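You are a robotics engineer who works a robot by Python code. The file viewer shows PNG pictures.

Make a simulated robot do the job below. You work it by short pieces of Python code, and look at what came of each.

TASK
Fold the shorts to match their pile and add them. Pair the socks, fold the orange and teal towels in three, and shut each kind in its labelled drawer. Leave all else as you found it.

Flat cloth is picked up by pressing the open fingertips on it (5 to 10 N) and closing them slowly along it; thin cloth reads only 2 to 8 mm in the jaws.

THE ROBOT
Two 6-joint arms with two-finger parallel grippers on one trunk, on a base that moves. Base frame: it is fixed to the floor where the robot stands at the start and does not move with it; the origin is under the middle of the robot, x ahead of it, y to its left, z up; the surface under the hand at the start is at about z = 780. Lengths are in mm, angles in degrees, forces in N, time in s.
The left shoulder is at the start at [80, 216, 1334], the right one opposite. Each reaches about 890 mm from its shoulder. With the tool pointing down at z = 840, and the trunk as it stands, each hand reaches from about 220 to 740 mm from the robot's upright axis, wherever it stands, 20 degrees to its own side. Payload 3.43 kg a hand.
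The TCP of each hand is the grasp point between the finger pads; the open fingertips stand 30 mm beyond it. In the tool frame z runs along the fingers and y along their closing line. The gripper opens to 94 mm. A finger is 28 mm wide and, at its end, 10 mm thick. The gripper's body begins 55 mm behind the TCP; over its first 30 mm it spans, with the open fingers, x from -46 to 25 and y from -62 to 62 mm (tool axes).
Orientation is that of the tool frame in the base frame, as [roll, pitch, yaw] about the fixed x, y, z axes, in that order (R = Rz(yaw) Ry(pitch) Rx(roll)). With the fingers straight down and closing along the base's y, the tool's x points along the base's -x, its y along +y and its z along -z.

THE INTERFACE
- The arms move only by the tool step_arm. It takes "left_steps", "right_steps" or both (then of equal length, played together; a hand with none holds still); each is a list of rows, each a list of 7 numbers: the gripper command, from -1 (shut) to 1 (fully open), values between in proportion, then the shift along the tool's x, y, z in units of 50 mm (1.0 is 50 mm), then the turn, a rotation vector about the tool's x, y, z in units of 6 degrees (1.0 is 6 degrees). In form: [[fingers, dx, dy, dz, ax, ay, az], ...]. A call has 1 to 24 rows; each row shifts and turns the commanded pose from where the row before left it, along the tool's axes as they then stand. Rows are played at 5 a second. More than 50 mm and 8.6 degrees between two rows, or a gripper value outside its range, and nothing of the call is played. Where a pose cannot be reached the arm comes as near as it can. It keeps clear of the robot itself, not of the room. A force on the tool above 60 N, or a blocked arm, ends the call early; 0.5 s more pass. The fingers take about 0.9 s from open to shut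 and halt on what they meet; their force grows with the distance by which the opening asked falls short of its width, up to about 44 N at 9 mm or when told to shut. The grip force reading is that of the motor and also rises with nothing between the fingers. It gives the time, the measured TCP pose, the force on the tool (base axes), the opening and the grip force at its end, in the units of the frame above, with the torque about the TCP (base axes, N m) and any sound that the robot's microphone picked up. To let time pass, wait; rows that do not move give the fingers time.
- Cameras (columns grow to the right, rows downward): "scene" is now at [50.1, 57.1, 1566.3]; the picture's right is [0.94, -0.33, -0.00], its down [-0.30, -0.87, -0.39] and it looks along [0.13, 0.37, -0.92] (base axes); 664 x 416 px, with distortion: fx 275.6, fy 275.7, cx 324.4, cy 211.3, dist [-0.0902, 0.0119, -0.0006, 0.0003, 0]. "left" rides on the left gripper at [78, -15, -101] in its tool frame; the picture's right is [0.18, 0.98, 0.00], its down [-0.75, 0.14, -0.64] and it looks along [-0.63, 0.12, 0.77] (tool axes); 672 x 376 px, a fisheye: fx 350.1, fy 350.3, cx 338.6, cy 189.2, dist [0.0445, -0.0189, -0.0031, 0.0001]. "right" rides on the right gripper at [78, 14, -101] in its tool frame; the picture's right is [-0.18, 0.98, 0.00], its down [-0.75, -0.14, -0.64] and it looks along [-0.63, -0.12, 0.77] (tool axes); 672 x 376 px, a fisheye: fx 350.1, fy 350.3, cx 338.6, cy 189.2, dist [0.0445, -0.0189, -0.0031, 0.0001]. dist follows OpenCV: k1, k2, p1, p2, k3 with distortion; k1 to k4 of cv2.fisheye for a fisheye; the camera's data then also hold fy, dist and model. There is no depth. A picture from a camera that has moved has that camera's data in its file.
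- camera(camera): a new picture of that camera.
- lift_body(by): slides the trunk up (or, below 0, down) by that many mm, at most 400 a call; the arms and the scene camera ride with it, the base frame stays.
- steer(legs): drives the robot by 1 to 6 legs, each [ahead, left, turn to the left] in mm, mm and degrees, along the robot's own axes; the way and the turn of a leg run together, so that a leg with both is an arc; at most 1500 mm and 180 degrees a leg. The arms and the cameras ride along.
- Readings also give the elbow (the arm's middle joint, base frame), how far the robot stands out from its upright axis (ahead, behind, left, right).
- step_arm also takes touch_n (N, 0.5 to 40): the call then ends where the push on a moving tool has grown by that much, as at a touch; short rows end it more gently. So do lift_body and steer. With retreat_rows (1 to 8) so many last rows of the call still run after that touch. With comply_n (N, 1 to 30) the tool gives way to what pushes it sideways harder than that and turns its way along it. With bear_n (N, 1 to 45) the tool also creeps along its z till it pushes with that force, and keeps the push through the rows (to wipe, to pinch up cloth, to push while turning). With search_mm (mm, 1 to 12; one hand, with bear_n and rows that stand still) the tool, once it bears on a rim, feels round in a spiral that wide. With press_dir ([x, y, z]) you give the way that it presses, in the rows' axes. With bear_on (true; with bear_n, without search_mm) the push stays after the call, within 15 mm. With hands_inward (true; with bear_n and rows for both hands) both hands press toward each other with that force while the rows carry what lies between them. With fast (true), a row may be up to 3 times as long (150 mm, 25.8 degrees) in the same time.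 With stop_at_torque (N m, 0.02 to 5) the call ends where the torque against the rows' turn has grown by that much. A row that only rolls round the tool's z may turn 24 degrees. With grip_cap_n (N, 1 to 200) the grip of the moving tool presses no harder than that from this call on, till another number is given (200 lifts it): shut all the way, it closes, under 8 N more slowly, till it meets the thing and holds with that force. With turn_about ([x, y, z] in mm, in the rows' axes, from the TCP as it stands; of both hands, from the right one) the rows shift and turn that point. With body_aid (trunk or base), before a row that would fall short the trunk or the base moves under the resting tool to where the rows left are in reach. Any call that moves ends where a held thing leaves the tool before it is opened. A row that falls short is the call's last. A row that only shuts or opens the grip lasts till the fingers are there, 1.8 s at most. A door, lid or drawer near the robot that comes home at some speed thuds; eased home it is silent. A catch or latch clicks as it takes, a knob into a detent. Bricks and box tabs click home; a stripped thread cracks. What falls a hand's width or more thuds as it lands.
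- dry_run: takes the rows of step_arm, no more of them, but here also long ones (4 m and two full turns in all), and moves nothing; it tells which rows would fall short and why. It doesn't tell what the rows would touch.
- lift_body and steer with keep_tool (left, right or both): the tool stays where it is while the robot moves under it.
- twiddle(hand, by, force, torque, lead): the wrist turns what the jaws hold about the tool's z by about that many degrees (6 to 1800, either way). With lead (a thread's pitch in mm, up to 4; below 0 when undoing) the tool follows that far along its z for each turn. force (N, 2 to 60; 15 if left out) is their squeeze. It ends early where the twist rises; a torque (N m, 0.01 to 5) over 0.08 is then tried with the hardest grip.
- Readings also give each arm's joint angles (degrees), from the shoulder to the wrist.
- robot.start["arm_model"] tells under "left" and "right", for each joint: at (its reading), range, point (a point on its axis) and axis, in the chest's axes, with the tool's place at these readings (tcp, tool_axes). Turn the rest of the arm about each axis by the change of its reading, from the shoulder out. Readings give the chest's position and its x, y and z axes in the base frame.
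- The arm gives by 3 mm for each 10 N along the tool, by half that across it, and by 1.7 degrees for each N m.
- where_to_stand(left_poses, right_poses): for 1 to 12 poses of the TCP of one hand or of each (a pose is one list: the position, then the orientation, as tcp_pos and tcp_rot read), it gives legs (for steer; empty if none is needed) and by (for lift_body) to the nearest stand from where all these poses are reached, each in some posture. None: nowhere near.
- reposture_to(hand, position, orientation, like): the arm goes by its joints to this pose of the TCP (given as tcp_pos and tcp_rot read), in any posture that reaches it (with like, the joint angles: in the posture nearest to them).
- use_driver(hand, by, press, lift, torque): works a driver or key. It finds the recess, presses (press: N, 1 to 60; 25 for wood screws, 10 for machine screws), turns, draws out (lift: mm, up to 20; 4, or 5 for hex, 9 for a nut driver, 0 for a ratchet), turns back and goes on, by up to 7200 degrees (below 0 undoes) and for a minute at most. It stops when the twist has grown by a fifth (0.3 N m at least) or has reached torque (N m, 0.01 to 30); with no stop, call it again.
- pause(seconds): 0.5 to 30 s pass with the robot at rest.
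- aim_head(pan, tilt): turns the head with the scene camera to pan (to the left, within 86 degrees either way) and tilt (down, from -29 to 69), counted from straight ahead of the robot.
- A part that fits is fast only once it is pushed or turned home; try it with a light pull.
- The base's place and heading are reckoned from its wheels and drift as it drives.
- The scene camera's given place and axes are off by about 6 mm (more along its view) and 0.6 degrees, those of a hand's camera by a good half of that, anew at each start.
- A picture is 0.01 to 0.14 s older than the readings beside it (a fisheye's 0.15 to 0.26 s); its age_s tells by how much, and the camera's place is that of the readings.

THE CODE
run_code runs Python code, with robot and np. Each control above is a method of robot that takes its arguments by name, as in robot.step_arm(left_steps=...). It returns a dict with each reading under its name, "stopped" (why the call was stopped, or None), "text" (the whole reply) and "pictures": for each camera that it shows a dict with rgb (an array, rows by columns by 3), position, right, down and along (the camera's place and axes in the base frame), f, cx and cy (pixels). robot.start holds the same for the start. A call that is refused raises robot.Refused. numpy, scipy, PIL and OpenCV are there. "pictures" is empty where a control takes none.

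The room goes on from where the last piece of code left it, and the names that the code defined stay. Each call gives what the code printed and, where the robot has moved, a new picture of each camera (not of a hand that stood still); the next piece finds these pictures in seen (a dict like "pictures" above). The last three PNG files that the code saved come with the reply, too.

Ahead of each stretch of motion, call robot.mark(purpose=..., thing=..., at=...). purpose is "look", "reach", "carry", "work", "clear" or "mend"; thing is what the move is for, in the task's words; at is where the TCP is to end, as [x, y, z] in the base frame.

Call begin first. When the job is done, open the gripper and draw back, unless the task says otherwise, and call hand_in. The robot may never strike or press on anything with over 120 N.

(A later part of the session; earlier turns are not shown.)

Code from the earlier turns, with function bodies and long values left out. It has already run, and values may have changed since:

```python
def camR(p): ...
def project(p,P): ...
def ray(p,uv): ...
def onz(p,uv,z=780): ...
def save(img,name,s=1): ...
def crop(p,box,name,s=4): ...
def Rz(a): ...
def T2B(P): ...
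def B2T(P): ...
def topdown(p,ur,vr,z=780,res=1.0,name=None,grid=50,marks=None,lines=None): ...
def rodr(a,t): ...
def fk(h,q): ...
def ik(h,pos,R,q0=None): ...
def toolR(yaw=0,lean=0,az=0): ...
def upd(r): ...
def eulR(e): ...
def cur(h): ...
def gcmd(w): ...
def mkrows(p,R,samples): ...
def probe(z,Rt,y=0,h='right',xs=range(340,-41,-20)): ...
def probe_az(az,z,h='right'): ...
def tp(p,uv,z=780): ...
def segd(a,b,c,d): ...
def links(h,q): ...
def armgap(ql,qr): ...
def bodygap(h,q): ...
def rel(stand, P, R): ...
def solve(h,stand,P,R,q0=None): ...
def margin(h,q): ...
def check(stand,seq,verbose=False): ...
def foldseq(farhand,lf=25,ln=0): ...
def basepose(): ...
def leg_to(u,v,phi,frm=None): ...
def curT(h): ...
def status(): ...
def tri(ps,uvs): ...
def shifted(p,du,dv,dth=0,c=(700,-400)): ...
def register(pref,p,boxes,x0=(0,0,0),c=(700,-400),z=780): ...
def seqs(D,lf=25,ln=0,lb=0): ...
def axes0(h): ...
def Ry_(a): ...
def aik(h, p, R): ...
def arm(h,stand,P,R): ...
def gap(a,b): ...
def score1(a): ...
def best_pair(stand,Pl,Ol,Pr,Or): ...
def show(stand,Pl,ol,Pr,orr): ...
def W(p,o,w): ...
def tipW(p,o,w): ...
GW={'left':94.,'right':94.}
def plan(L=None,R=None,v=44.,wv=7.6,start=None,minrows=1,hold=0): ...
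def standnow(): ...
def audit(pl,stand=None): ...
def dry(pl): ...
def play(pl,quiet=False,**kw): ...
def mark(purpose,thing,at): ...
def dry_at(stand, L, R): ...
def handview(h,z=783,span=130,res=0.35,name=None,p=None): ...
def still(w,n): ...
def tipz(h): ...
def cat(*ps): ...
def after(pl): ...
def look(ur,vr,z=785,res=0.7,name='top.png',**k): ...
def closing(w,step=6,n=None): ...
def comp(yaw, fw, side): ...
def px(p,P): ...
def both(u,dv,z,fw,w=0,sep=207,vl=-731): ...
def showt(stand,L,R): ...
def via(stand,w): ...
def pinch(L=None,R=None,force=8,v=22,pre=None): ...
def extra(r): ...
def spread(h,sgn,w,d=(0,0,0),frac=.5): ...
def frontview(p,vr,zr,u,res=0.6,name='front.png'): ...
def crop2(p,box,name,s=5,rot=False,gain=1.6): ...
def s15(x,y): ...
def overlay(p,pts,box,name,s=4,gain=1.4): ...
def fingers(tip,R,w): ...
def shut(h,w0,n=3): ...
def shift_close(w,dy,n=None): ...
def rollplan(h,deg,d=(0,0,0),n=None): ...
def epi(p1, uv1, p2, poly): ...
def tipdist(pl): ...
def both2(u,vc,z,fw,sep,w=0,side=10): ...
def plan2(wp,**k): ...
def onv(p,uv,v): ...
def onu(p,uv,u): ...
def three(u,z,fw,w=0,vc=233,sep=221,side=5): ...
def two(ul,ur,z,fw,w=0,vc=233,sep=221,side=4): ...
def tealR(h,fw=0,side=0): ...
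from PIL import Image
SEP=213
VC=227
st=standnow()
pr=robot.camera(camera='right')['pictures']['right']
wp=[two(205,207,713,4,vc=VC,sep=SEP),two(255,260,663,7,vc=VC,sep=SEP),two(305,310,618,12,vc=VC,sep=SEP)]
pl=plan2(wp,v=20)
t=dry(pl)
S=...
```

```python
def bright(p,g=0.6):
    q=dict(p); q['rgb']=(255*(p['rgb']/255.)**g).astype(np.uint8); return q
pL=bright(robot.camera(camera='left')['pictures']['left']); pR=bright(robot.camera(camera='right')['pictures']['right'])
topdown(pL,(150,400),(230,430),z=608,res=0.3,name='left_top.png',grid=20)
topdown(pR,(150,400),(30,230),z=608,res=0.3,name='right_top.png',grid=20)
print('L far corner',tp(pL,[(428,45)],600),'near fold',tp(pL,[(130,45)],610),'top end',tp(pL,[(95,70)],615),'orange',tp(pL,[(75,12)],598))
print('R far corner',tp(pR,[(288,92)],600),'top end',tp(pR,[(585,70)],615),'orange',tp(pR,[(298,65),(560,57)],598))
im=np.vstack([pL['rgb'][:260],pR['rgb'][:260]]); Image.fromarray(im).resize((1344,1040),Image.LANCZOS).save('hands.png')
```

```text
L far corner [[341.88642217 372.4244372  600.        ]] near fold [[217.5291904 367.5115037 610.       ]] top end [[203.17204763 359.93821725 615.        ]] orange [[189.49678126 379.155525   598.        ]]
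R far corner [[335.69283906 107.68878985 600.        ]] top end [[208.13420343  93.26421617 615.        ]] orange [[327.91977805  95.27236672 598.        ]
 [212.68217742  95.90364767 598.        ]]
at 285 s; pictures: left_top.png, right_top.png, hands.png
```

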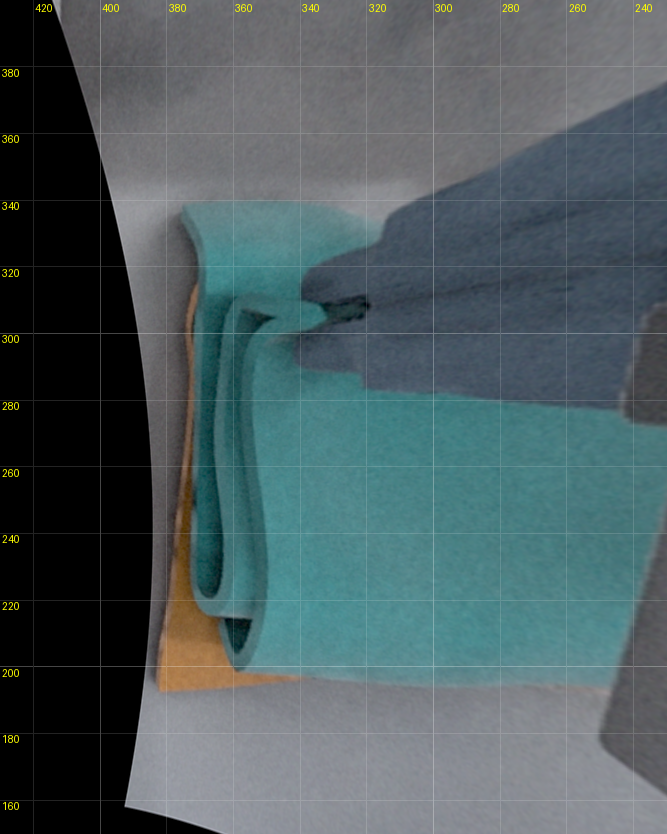

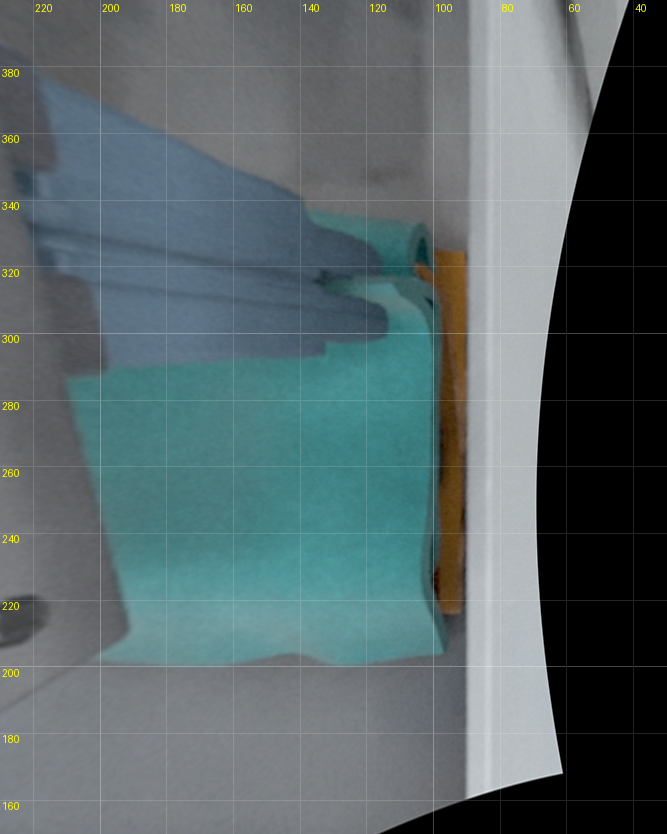

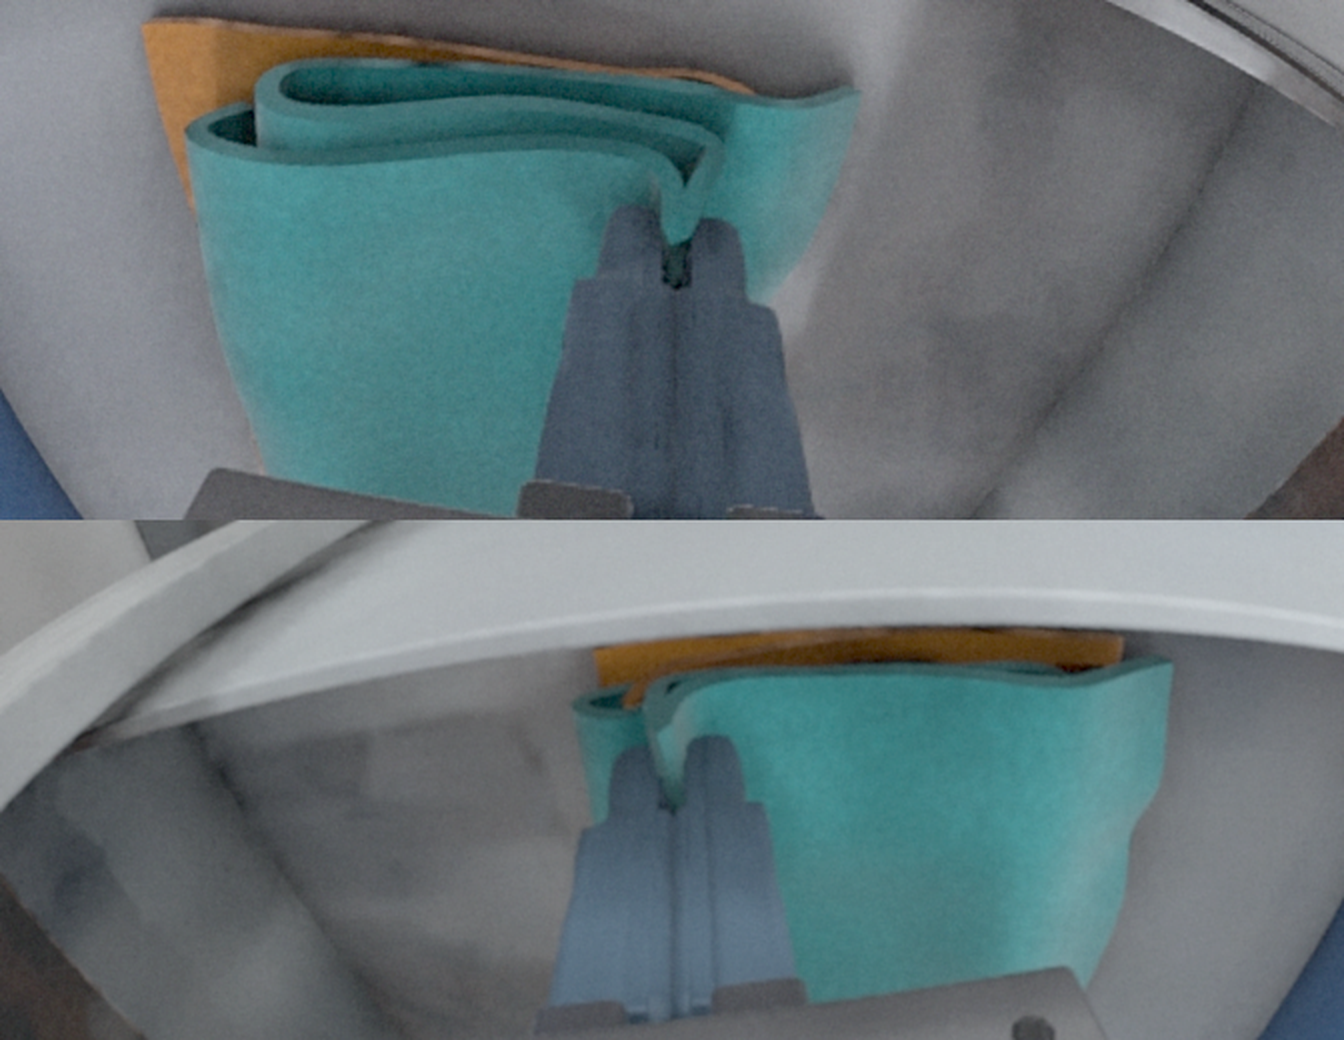

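```python
p1=plan2([two(305,310,618,12,w=22,vc=VC,sep=SEP)],minrows=2,hold=2)
wp=[two(328,331,619,20,w=22,vc=VC,sep=SEP)]
p2=plan2(wp,v=9,start=after(p1))
wp3=[two(322,325,645,19,w=26,vc=VC,sep=SEP),two(300,303,690,15,w=26,vc=VC,sep=SEP)]
p3=plan2(wp3,v=30,start=after(p2))
pl=cat(p1,p2,p3); print(audit(pl)); t=dry(pl); print(t)
# clearance of the gripper body to the table edge
for h in pl:
    m=[]
    for P,R,w in pl[h][1]:
        pts=np.array([P+R@np.array([x,y,z]) for x in(-46,25) for y in(-62,62) for z in np.arange(-55,-140,-5)])
        k=(pts[:,2]>750)&(pts[:,2]<782); m.append(pts[k,0].max().round() if k.any() else 0)
    print(h,m)
```

```text
(12, {'over': -31, 'mg': 45, 'body': 35, 'elb': 1015, 'gap': 114})
every row is in reach
left [np.float64(340.0), np.float64(340.0), np.float64(340.0), np.float64(340.0), np.float64(341.0), np.float64(342.0), np.float64(345.0), np.float64(346.0), np.float64(349.0), np.float64(351.0), np.float64(343.0), np.float64(219.0)]
right [np.float64(345.0), np.float64(345.0), np.float64(345.0), np.float64(345.0), np.float64(346.0), np.float64(346.0), np.float64(349.0), np.float64(349.0), np.float64(352.0), np.float64(354.0), np.float64(346.0), np.float64(222.0)]
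at 285 s; pictures: scene
```

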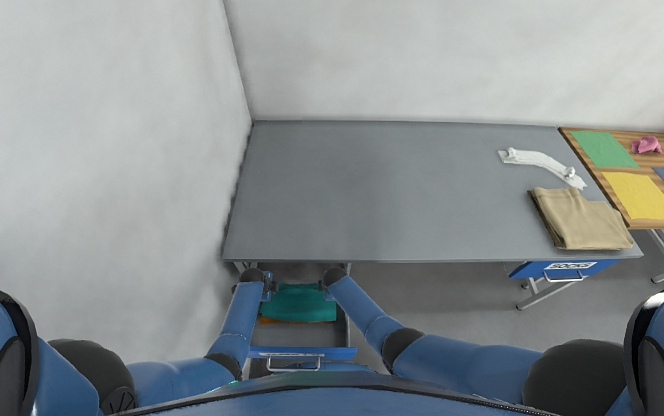

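```python
p2=plan2([two(328,331,620,24,w=22,vc=VC,sep=SEP)],v=9,wv=4,start=after(p1))
p3=plan2([two(317,320,645,23,w=26,vc=VC,sep=SEP),two(290,293,690,18,w=26,vc=VC,sep=SEP)],v=30,start=after(p2))
pl=cat(p1,p2,p3); print(audit(pl)); t=dry(pl); print(t)
mx=0
for h in pl:
    m=[]
    for P,R,w in pl[h][1]:
        pts=np.array([P+R@np.array([x,y,z]) for x in(-46,25) for y in(-62,62) for z in np.arange(-55,-140,-5)])
        k=(pts[:,2]>750)&(pts[:,2]<782); m.append(int(pts[k,0].max()) if k.any() else 0)
    print(h,m); mx=max(mx,max(m))
if 'every row' in t and mx<=346:
    mark("clear","the teal towel",pl['left'][1][-1][0])
    r=play(pl); print(tipz('left'),tipz('right'))
    S=look((50,450),(20,450),z=610,res=0.5)
    pL=bright(robot.camera(camera='left')['pictures']['left']); pR=bright(robot.camera(camera='right')['pictures']['right'])
    im=np.vstack([pL['rgb'][:260],pR['rgb'][:260]]); Image.fromarray(im).resize((1344,1040),Image.LANCZOS).save('hands.png')
```

```text
(12, {'over': -33, 'mg': 46, 'body': 33, 'elb': 1015, 'gap': 114})
every row is in reach
left [340, 340, 340, 340, 339, 338, 337, 336, 338, 337, 328, 203]
right [345, 345, 345, 345, 343, 342, 340, 339, 341, 340, 331, 206]
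t 287.8 base [-142.9  131.4    0.3] chest z 1379.7 stopped None
  left [279.5 335.8 717.5] z [ 0.31 -0.07 -0.95] y [ 0.95 -0.01  0.31] w 25.7 gf 0.2 F [-0.4 -1.  -1.8] q [0.2, -9.7, 0.0, 87.3, 4.7, -59.5, -93.2]
  right [283.4 118.  718. ] z [ 0.31  0.07 -0.95] y [-0.95 -0.   -0.31] w 26.0 gf 0.1 F [-0.1  0.  -0.6] q [-33.6, -0.4, 0.0, 77.9, -7.6, -60.2, -54.0]
[288.9 333.8 689.1] [292.8 120.2 689.6]
at 288 s; pictures: scene, right, left, top.png, hands.png
```

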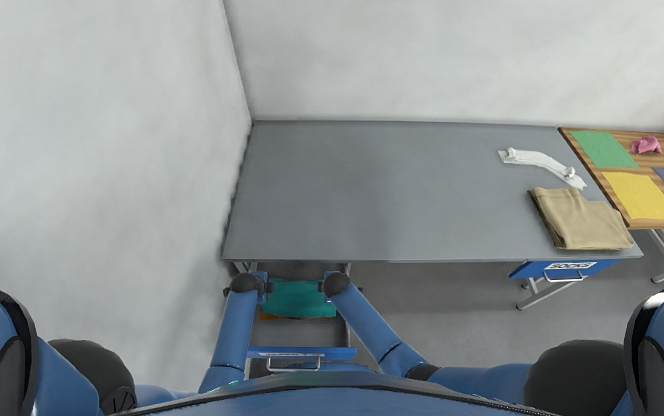

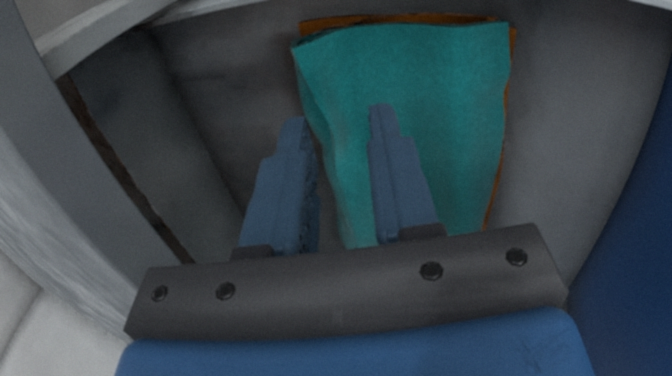

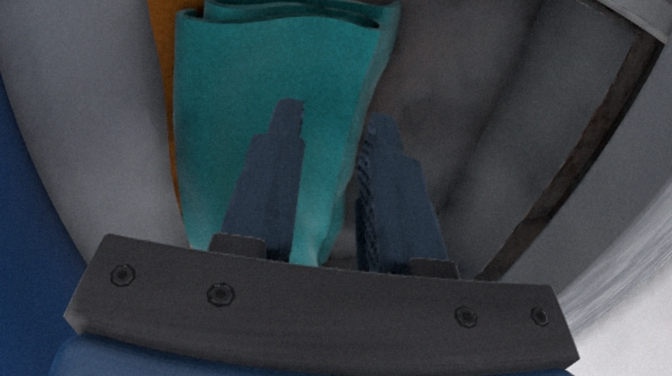

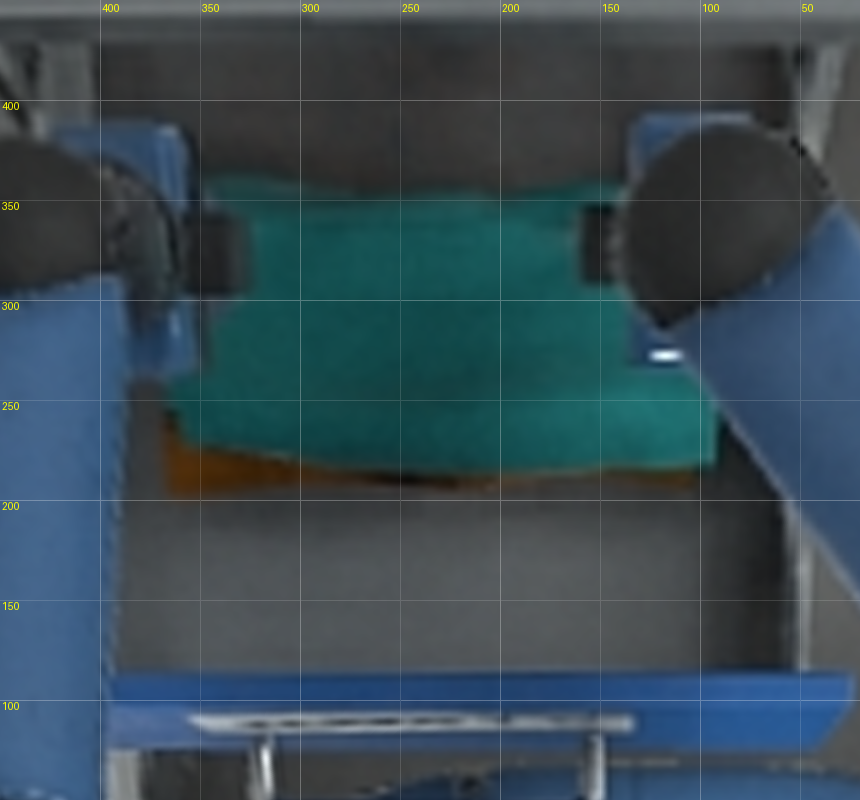

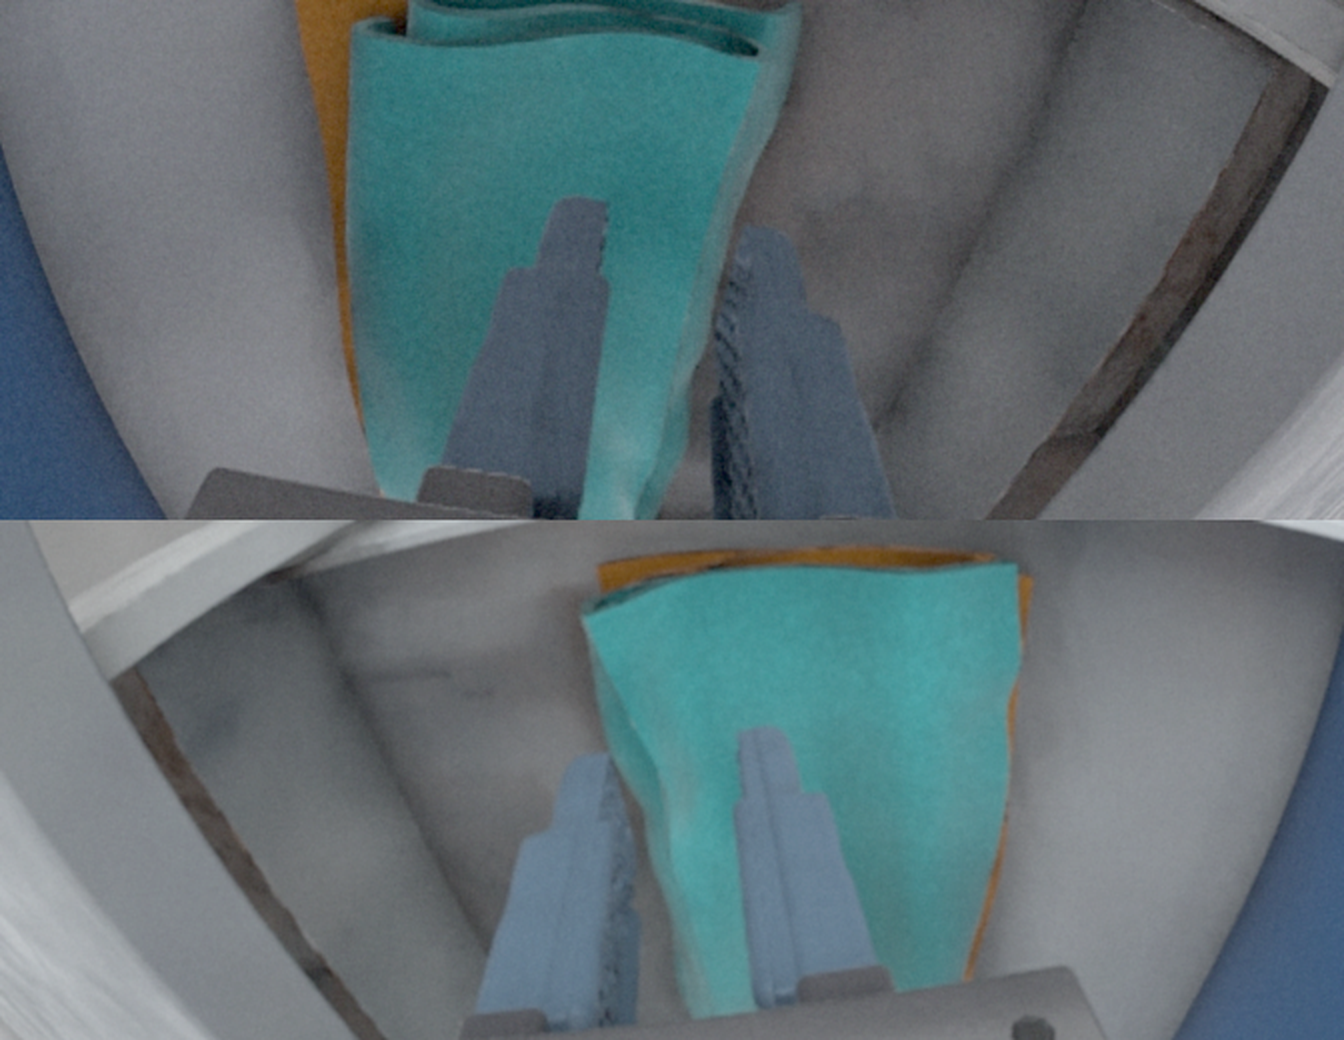

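```python
st=standnow()
Rt=tipW([300,-60,900],comp(90,25,0),30)
for tips,o in [((230,335,775),(-90,15,-4)),((100,335,778),(-90,12,-4)),((50,335,750),(-90,12,-4)),((58,335,708),(-90,15,-4)),((58,335,708),(-90,22,-4)),((58,360,708),(-90,22,-8)),((150,335,708),(-90,30,-4)),((260,335,708),(-90,45,-4)),((360,335,708),(-90,55,-4))]:
    print(tips,o,end=' '); showt(st,tipW(tips,comp(*o),0),Rt)
print(robot.start['arm_model']['left'])
print(r['text'])
```

```text
(230, 335, 775) (-90, 15, -4) L q[1, -19, 0, 112, 4, -77, -92] over -239 mg 35 body 24 elb 1025 | R q[-5, -12, 0, 126, -2, -89, -85] over -308 mg 20 body 32 elb 1017 | gap 307
(100, 335, 778) (-90, 12, -4) L q[2, -39, 0, 123, 5, -73, -93] over -294 mg 23 body 33 elb 1073 | R q[-5, -12, 0, 126, -2, -89, -85] over -308 mg 20 body 32 elb 1017 | gap 321
(50, 335, 750) (-90, 12, -4) L q[3, -45, 0, 120, 5, -63, -96] over -278 mg 20 body 31 elb 1098 | R q[-5, -12, 0, 126, -2, -89, -85] over -308 mg 20 body 32 elb 1017 | gap 321
(58, 335, 708) (-90, 15, -4) L q[3, -43, 0, 111, 6, -53, -97] over -234 mg 23 body 30 elb 1088 | R q[-5, -12, 0, 126, -2, -89, -85] over -308 mg 20 body 32 elb 1017 | gap 321
(58, 335, 708) (-90, 22, -4) L q[6, -46, 0, 109, 10, -43, -103] over -228 mg 20 body 25 elb 1100 | R q[-5, -12, 0, 126, -2, -89, -85] over -308 mg 20 body 32 elb 1017 | gap 319
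(58, 360, 708) (-90, 22, -8) L q[52, -42, 0, 108, 26, -61, -155] over -224 mg 16 body -120 elb 1087 | R q[-5, -12, 0, 126, -2, -89, -85] over -308 mg 20 body 32 elb 1017 | gap 172
(150, 335, 708) (-90, 30, -4) L q[2, -36, 0, 104, 8, -38, -99] over -205 mg 29 body 32 elb 1064 | R q[-5, -12, 0, 126, -2, -89, -85] over -308 mg 20 body 32 elb 1017 | gap 321
(260, 335, 708) (-90, 45, -4) L q[1, -25, 0, 91, 14, -22, -104] over -153 mg 41 body 24 elb 1035 | R q[-5, -12, 0, 126, -2, -89, -85] over -308 mg 20 body 32 elb 1017 | gap 321
(360, 335, 708) (-90, 55, -4) L q[1, -11, 0, 75, 29, -10, -120] over -98 mg 52 body 29 elb 1017 | R q[-5, -12, 0, 126, -2, -89, -85] over -308 mg 20 body 32 elb 1017 | gap 321
{'at': [43.82, 9.77, 0.0, 100.94, -0.03, -110.76, -43.9], 'range': [[-107.0, 107.0], [-66.0, 124.0], [0.0, 0.0], [2.0, 147.0], [-164.0, 164.0], [-115.0, 115.0], [-172.0, 172.0]], 'point': [[79.8, 215.5, 102.1], [79.8, 215.5, 0.2], [93.1, 228.3, -106.9], [150.5, 283.4, -350.6], [228.6, 358.3, -349.3], [374.3, 498.1, -272.9], [374.2, 498.1, -342.9]], 'axis': [[-0.0002, -0.0001, 1.0], [0.6924, -0.7215, 0.0], [0.0, 0.0, 0.0], [0.6924, -0.7215, 0.0], [-0.6748, -0.6477, -0.3538], [0.6925, -0.7214, -0.0004], [0.0008, 0.0003, 1.0]], 'slides': [False, False, False, False, False, False, False], 'tcp': [374.1, 498.1, -477.9], 'tool_axes': [[-1.0, 0.0011, 0.0008], [0.0011, 1.0, -0.0003], [-0.0008, -0.0003, -1.0]]}
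time_s: 287.8
left_tcp_pos: [129.7, 417.2, 717.5]
left_tcp_rot: [161.7, 3.6, 111.0]
left_contact_force: [0.0, -1.1, -1.8]
left_moment: [0.15, -0.22, -0.16]
left_gripper_width: 25.7
left_gripper_force: 0.2
left_joint angles: [0.2, -9.7, 0.0, 87.3, 4.7, -59.5, -93.2]
left_elbow: [-213.0, 287.0, 1016.0]
right_tcp_pos: [216.7, 217.5, 718.0]
right_tcp_rot: [-161.7, 3.9, -66.1]
right_contact_force: [-0.1, 0.0, -0.6]
right_moment: [0.02, -0.1, -0.12]
right_gripper_width: 26.0
right_gripper_force: 0.1
right_joint angles: [-33.6, -0.4, 0.0, 77.9, -7.6, -60.2, -54.0]
right_elbow: [-4.0, -72.0, 1017.0]
left joints allow a turn about the tool's z of: [80.0, -260.0]
right joints allow a turn about the tool's z of: [220.0, -110.0]
trunk travel left (down, up): [-711.0, 129.0]
robot x, y, heading: [-182.3, 66.7, 22.8]
stands out: [460.0, 380.0, 320.0, 350.0]
chest position: [-180.3, 66.8, 1379.7]
chest axes: [[0.9216, 0.3882, 0.0], [-0.3882, 0.9216, 0.0], [0.0, 0.0, 1.0]]
head pan, tilt: [-0.1, 55.0]
at 288 s; pictures: none, as the robot has not moved
```

```python
Lw=lambda u,z,fw,w=2: tipW([u,340,z],comp(-90,fw,-2),w)
L=[tipW([240,336,755],comp(-90,16,-3),18),Lw(150,780,14,8),Lw(75,776,13),Lw(50,745,13),Lw(54,712,15)]
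R=[tipW([278,116,750],comp(90,19,4),28),tipW([270,85,810],comp(90,21,3),30),tipW([270,10,865],comp(90,23,2),30),tipW([270,-55,892],comp(90,24,1),30),tipW([270,-85,900],comp(90,25,0),30)]
p1=plan(L=L,R=R,v=40); print(audit(p1)); t=dry(p1); print(t)
print([(s[0]+s[1][:,2]*30).round().tolist() for s in p1['left'][1]])
p2=plan(L=[Lw(150,708,28),Lw(250,703,41),Lw(332,700,50)],v=26,start=after(p1))
print(len(p2['left'][0]))
both={'left':(p1['left'][0]+p2['left'][0],p1['left'][1]+p2['left'][1])}
print(robot.dry_run(left_steps=both['left'][0][:24],right_steps=(p1['right'][0]+still(30,24))[:len(both['left'][0][:24])])['text'])
if 'every row' in t:
    mark("reach","the TOWELS drawer",L[-1][0])
    r=play(p1); print(tipz('left'))
    S=look((0,450),(0,450),z=610,res=0.5)
```

```text
(11, {'over': -122, 'mg': 16, 'body': 24, 'elb': 1015, 'gap': 116})
every row is in reach
[[279.0, 334.0, 710.0], [257.0, 335.0, 741.0], [230.0, 337.0, 760.0], [193.0, 338.0, 773.0], [155.0, 340.0, 780.0], [122.0, 340.0, 779.0], [90.0, 340.0, 778.0], [69.0, 340.0, 774.0], [53.0, 340.0, 758.0], [51.0, 340.0, 731.0], [54.0, 340.0, 712.0]]
12
every row is in reach
t 290.6 base [-142.9  131.4    0.3] chest z 1379.7 stopped None
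  left [ 47.1 340.6 741.3] z [ 0.26 -0.04 -0.97] y [0.97 0.   0.26] w 2.5 gf 0.1 F [-0.2 -0.4  0.3] q [1.6, -43.8, 0.0, 111.8, 3.4, -53.1, -93.8]
  right [256.5 -84.8 927.3] z [ 0.42 -0.   -0.91] y [-0.91  0.   -0.42] w 30.0 gf 0.0 F [-1.8  0.7 -0.1] q [0.3, -18.0, 0.0, 131.0, -0.1, -88.0, -89.8]
[ 54.9 339.4 712.3]
at 291 s; pictures: scene, right, left, top.png
```

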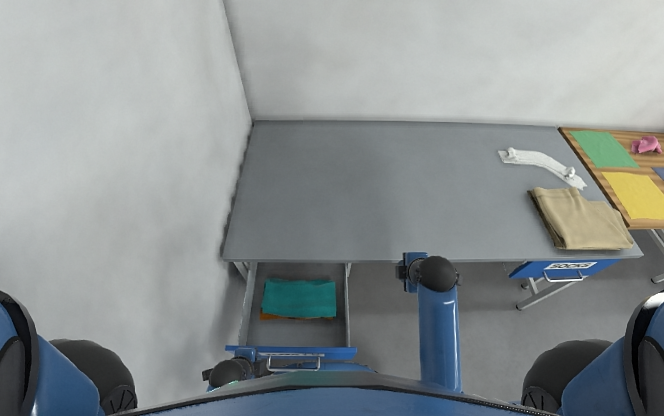

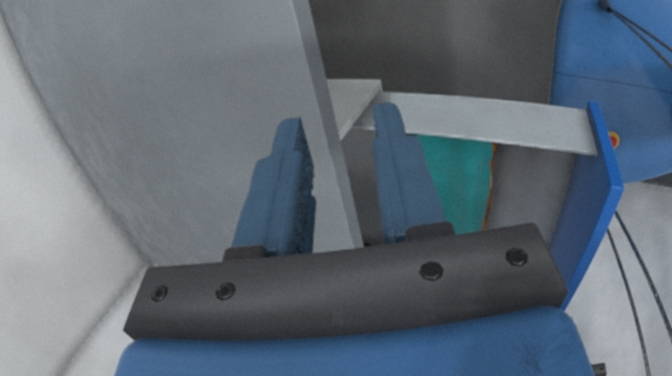

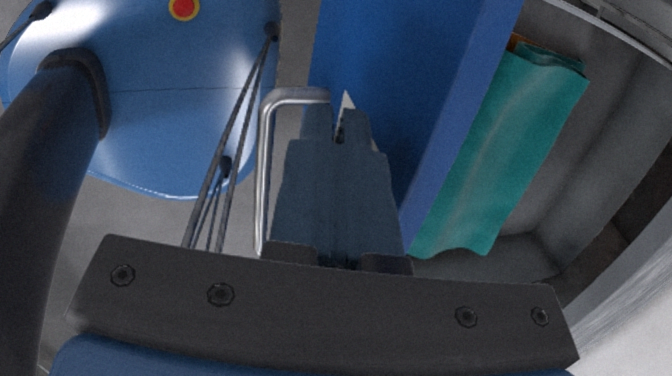

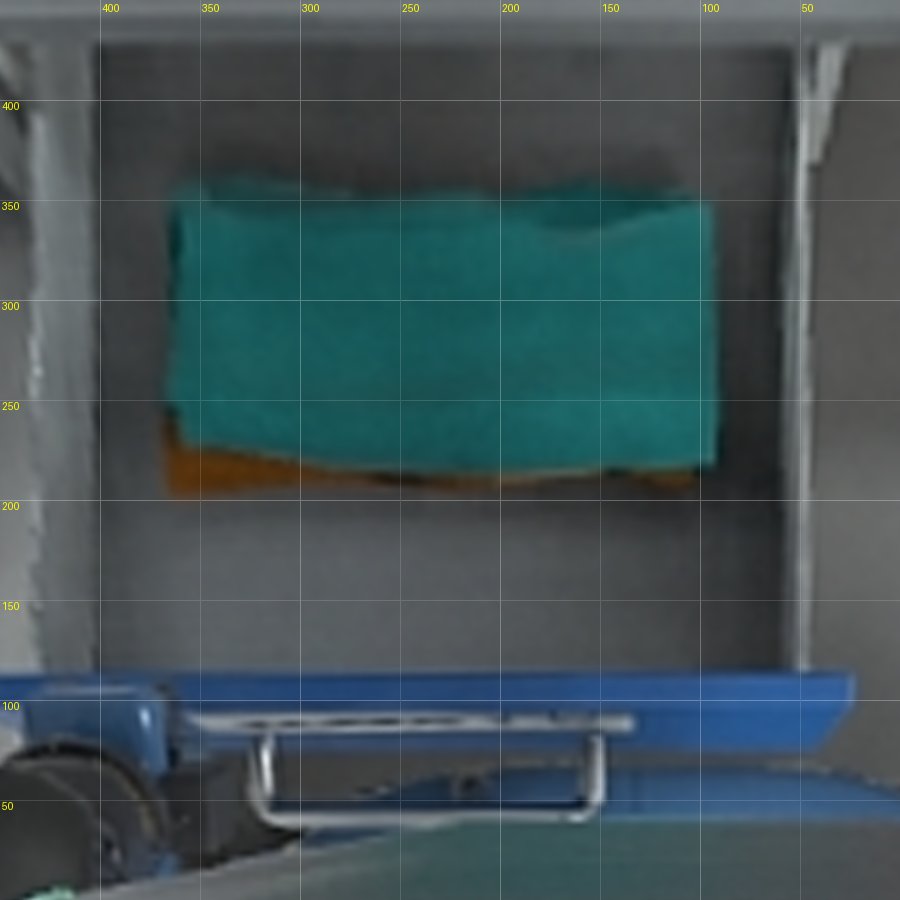

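```python
mark("work","the TOWELS drawer",Lw(358,700,50)[0])
p2=plan(L=[Lw(75,711,18),Lw(150,708,28),Lw(250,703,41),Lw(332,700,50)],v=24)
r=play(p2); print(tipz('left'))
if not r['stopped']:
    p3=plan(L=[Lw(368,700,51)],v=5)
    r=play(p3,touch_n=12); print(tipz('left')); print([l for l in r['text'].split('\n') if 'sound' in l.lower() or 'stop' in l.lower()])
S=look((150,550),(0,500),z=700,res=0.5)
```

```text
t 293.4 base [-142.9  131.4    0.3] chest z 1379.7 stopped None
  left [306.  342.1 721.9] z [ 0.77 -0.03 -0.64] y [ 0.64 -0.    0.77] w 2.6 gf 0.0 F [-10.2  -0.6   4.8] q [0.0, -15.4, 0.0, 80.4, 7.1, -15.0, -97.3]
  right [255.4 -85.5 927.7] z [ 0.42 -0.   -0.91] y [-0.91  0.   -0.42] w 30.0 gf 0.0 F [ 0.2  0.2 -0.4] q [0.3, -18.0, 0.0, 131.0, -0.2, -88.0, -89.8]
[329.1 341.3 702.7]
  >> heard: thud
  >> stops so far: 1, the hardest at 60 N
  >> stopped in row 8 (left hand): the force on the tool passed its limit at 60 N (the readings are from after the stop); the commanded pose is now the measured one
STOPPED stopped in row 8 (left hand): the force on the tool passed its limit at 60 N (the readings are from after the stop); the commanded pose is now the measured one
t 295.4 base [-142.7  131.3    0.3] chest z 1379.6 stopped stopped in row 8 (left hand): the force on the tool passed its limit at 60 N (the readings are from after the stop); the commanded pose is now the measured one
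  left [332.4 342.3 718.8] z [ 0.78 -0.03 -0.63] y [0.63 0.   0.78] w 2.3 gf 0.0 F [-1.6 -1.3  0. ] q [0.3, -11.5, 0.0, 76.1, 10.4, -13.7, -100.3]
  right [256.4 -85.2 927.5] z [ 0.42 -0.   -0.91] y [-0.91  0.   -0.42] w 30.0 gf 0.1 F [-0.4 -0.1 -0.9] q [0.4, -18.0, 0.0, 131.0, -0.2, -88.1, -89.8]
[355.7 341.2 700. ]
['stops so far: 1, the hardest at 60 N', 'stopped in row 8 (left hand): the force on the tool passed its limit at 60 N (the readings are from after the stop); the commanded pose is now the measured one']
at 295 s; hardest force stop 60 N; pictures: scene, left, top.png
```

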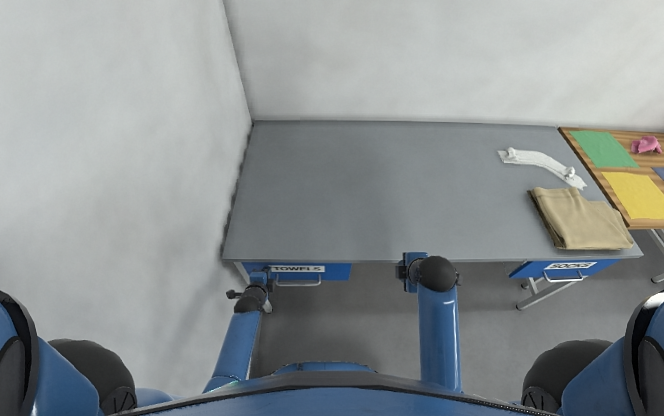

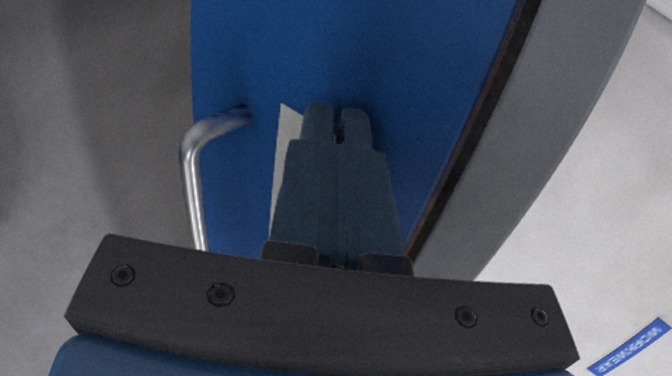

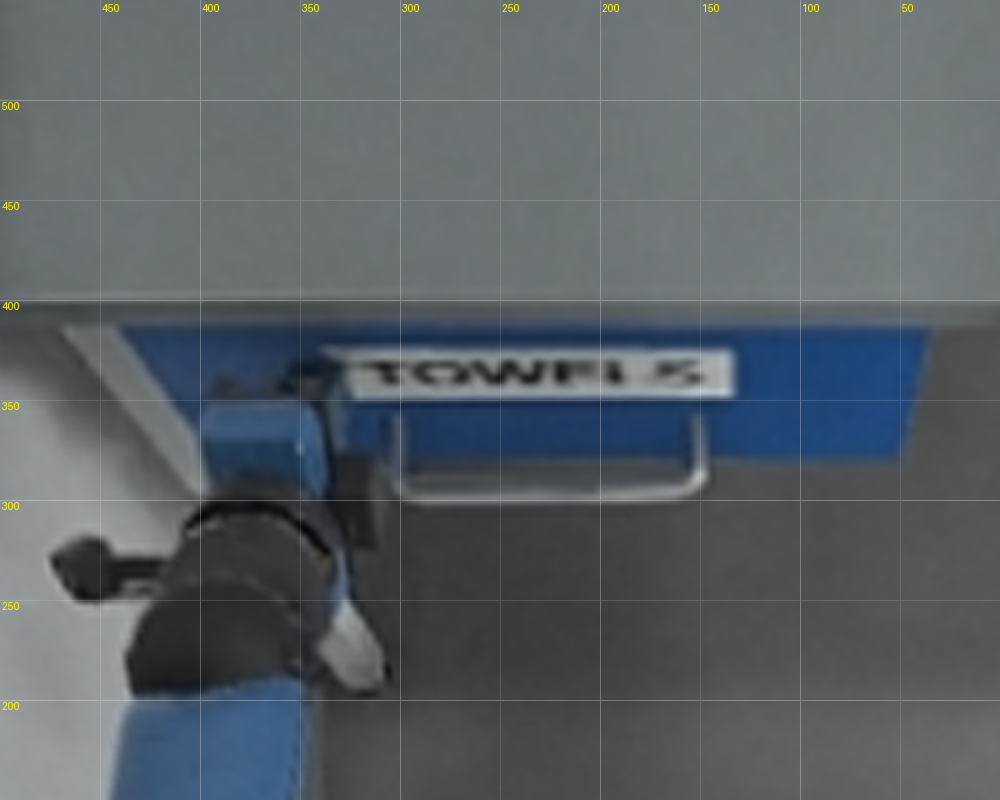

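```python
GW['left']=2.3
L=[tipW([325,342,712],comp(-88,48,-2),8),tipW([285,344,775],comp(-65,36,-1),25),tipW([295,346,850],comp(-30,26,0),45),tipW([350,347,900],comp(0,22,0),60)]
pl=plan(L=L,v=44); print(audit(pl)); t=dry(pl); print(t)
m=[]
for P,R,w in pl['left'][1]:
    pts=np.array([P+R@np.array([x,y,z]) for x in(-46,25) for y in(-62,62) for z in np.arange(-55,-140,-5)]+[P+R@np.array([x,y,z]) for x in(-14,14) for y in(-w/2-12,w/2+12) for z in np.arange(30,-55,-5)])
    k=(pts[:,2]>745)&(pts[:,2]<795); m.append(int(pts[k,0].max()) if k.any() else 0)
print(m)
SS=(145,-740,-25,1379.7)
for ln in(12,18,24): showt(SS,tipW([865,-860,786],toolR(-26,ln,-26),60),None)
print(leg_to(*SS[:3]))
if 'every row' in t and max(m)<350:
    mark("clear","the TOWELS drawer",L[-1][0])
    r=play(pl)
    S=look((150,550),(0,500),z=632,res=0.5)
```

```text
(14, {'over': -123, 'mg': 21, 'body': 25, 'elb': 1015, 'gap': 320})
every row is in reach
[310, 316, 313, 308, 297, 273, 0, 0, 0, 0, 0, 0, 0, 0]
L q[-2, 46, 0, 24, 0, -59, 1] over -3 mg 22 body 200 elb 1156 | R - | gap 
L q[-2, 37, 0, 40, 0, -60, 1] over -20 mg 38 body 172 elb 1113 | R - | gap 
L q[-2, 32, 0, 49, 0, -56, 1] over -33 mg 46 body 153 elb 1090 | R - | gap 
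[471.2329094283183, -796.0613782781438, -25.3]
  >> stops so far: 1, the hardest at 60 N
t 298.8 base [-142.9  131.4    0.3] chest z 1379.7 stopped None
  left [340.1 347.4 928.1] z [ 0.37 -0.   -0.93] y [-0.  1. -0.] w 61.2 gf 0.1 F [-2.2 -1.5 -1.9] q [-0.2, -2.3, 0.0, 117.5, 0.1, -93.3, 0.0]
  right [256.4 -85.1 927.4] z [ 0.42 -0.   -0.91] y [-0.91  0.   -0.42] w 30.0 gf 0.1 F [ 0.2 -0.3  0.1] q [0.3, -18.0, 0.0, 131.0, -0.2, -88.1, -89.8]
at 299 s; pictures: scene, left, top.png
```

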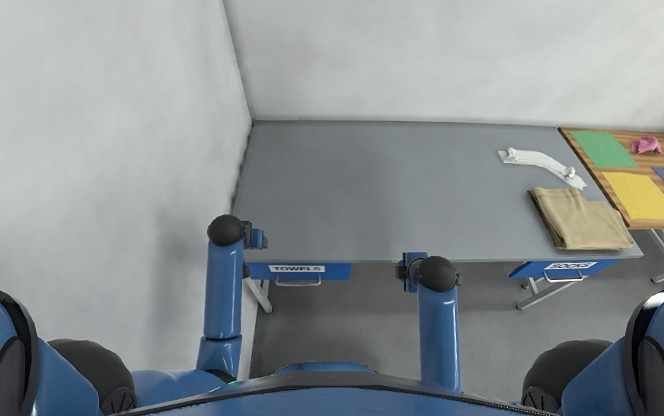

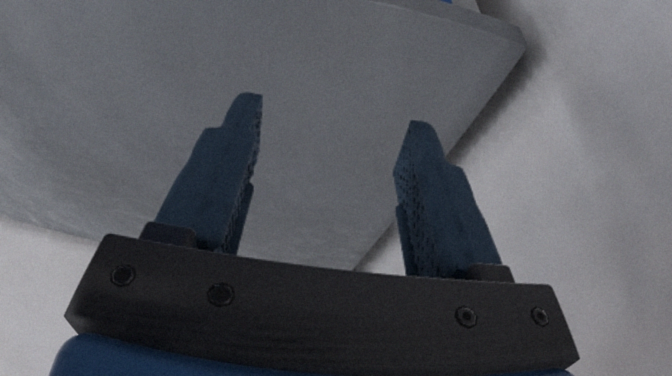

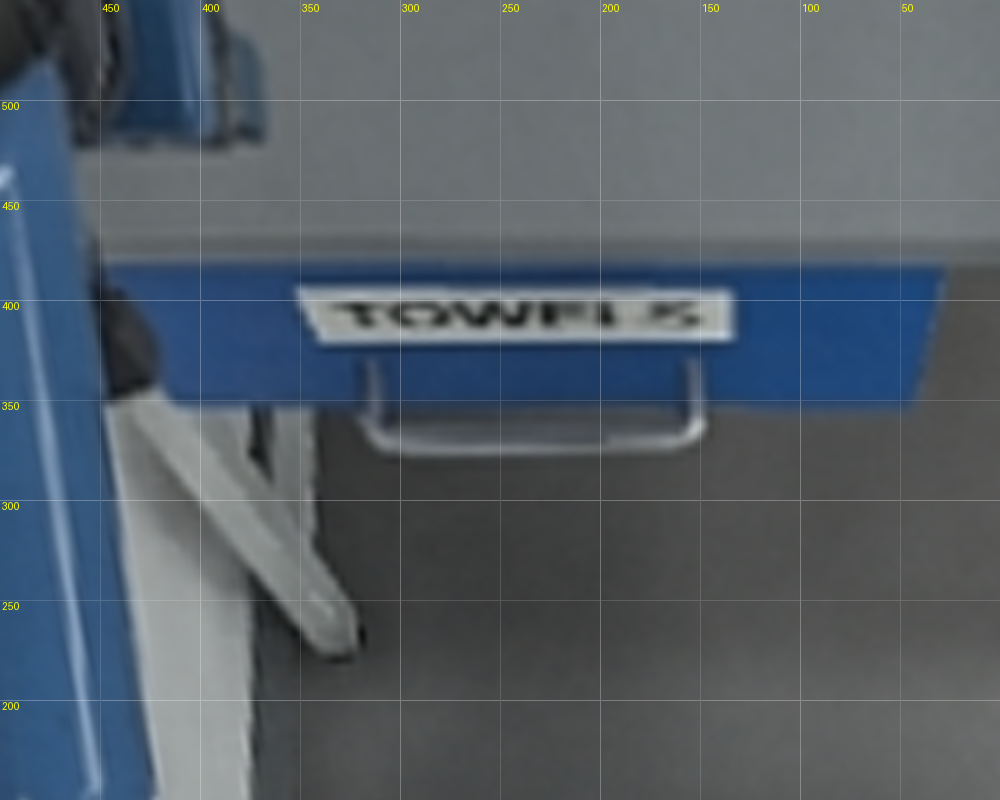

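```python
topdown(S,(200,1100),(-1350,-450),z=783,res=1.0,name='top.png')
topdown(S,(200,600),(-1100,-550),z=632,res=0.6,name='top2.png')
Image.fromarray(S['rgb'][130:330,464:664]).resize((1000,1000),Image.LANCZOS).save('scene.png')
```

```text
at 299 s; pictures: top.png, top2.png, scene.png
```

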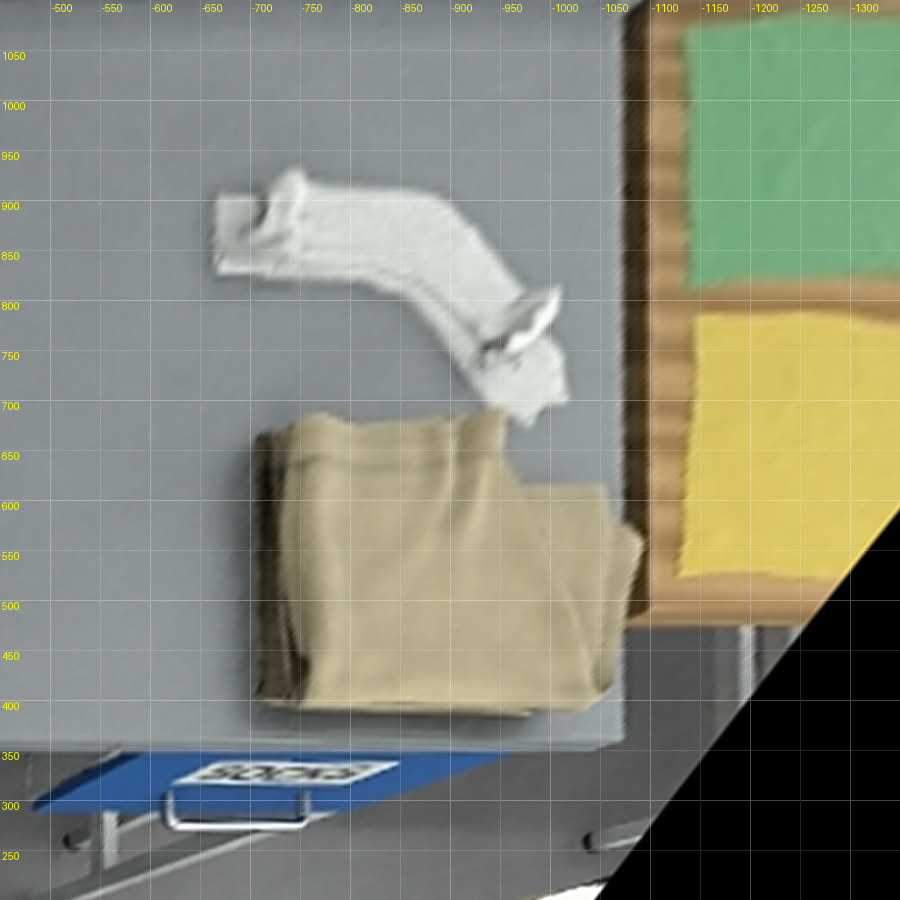

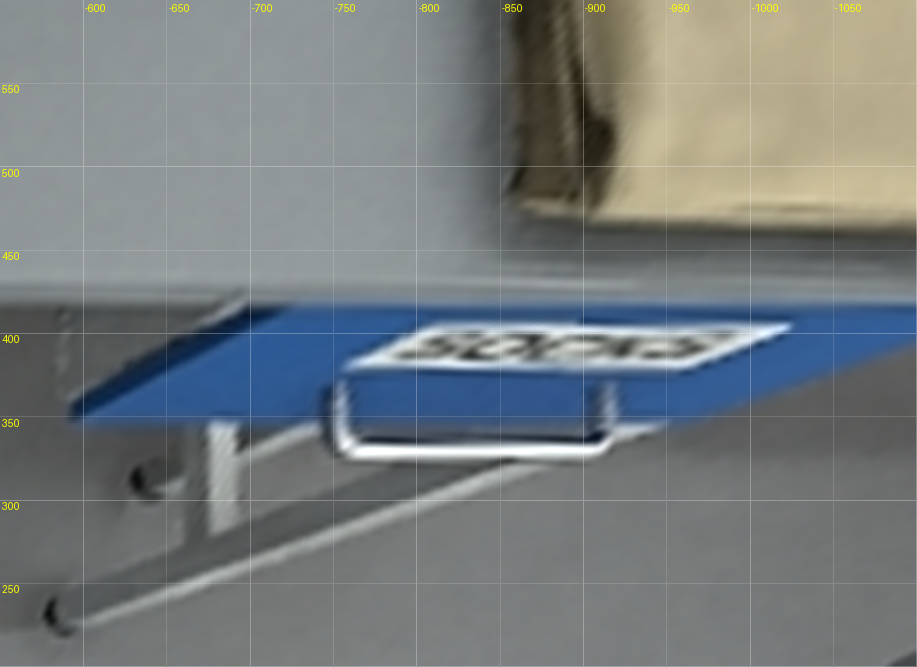

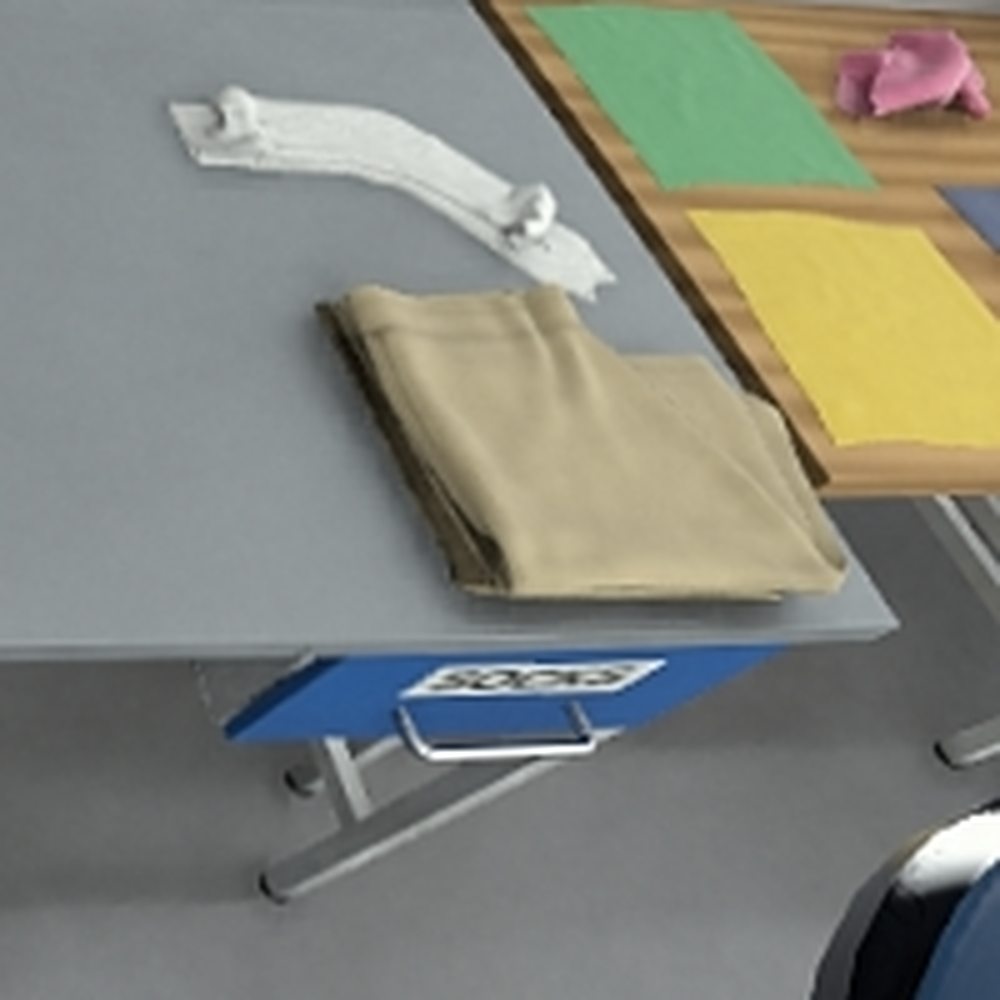

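```python
SS=(145,-750,-25,1379.7)
mark("reach","the socks",[865,-875,815])
r=upd(robot.steer(legs=[leg_to(*SS[:3])])); extra(r); status()
S=look((600,1050),(-1100,-600),z=784,res=0.5)
Image.fromarray(S['rgb']).resize((1328,832),Image.LANCZOS).save('scene.png')
```

```text
>> stops so far: 1, the hardest at 60 N
t 303.8 base [ 142.7 -730.8  -24.6] chest z 1379.7 stopped None
  left [ 668.1 -737.2  927.6] z [ 0.34 -0.16 -0.93] y [ 0.42  0.91 -0.  ] w 61.2 gf 0.0 F [-1.5 -0.9 -2.9] q [-0.2, -2.3, 0.0, 117.5, 0.1, -93.2, 0.0]
  right [  410.2 -1093.9   927.7] z [ 0.38 -0.18 -0.91] y [-0.82  0.39 -0.42] w 30.0 gf 0.1 F [-1.6 -0.5  0.2] q [0.4, -18.0, 0.0, 131.0, -0.2, -88.1, -89.8]
at 304 s; pictures: scene, right, left, top.png, scene.png
```

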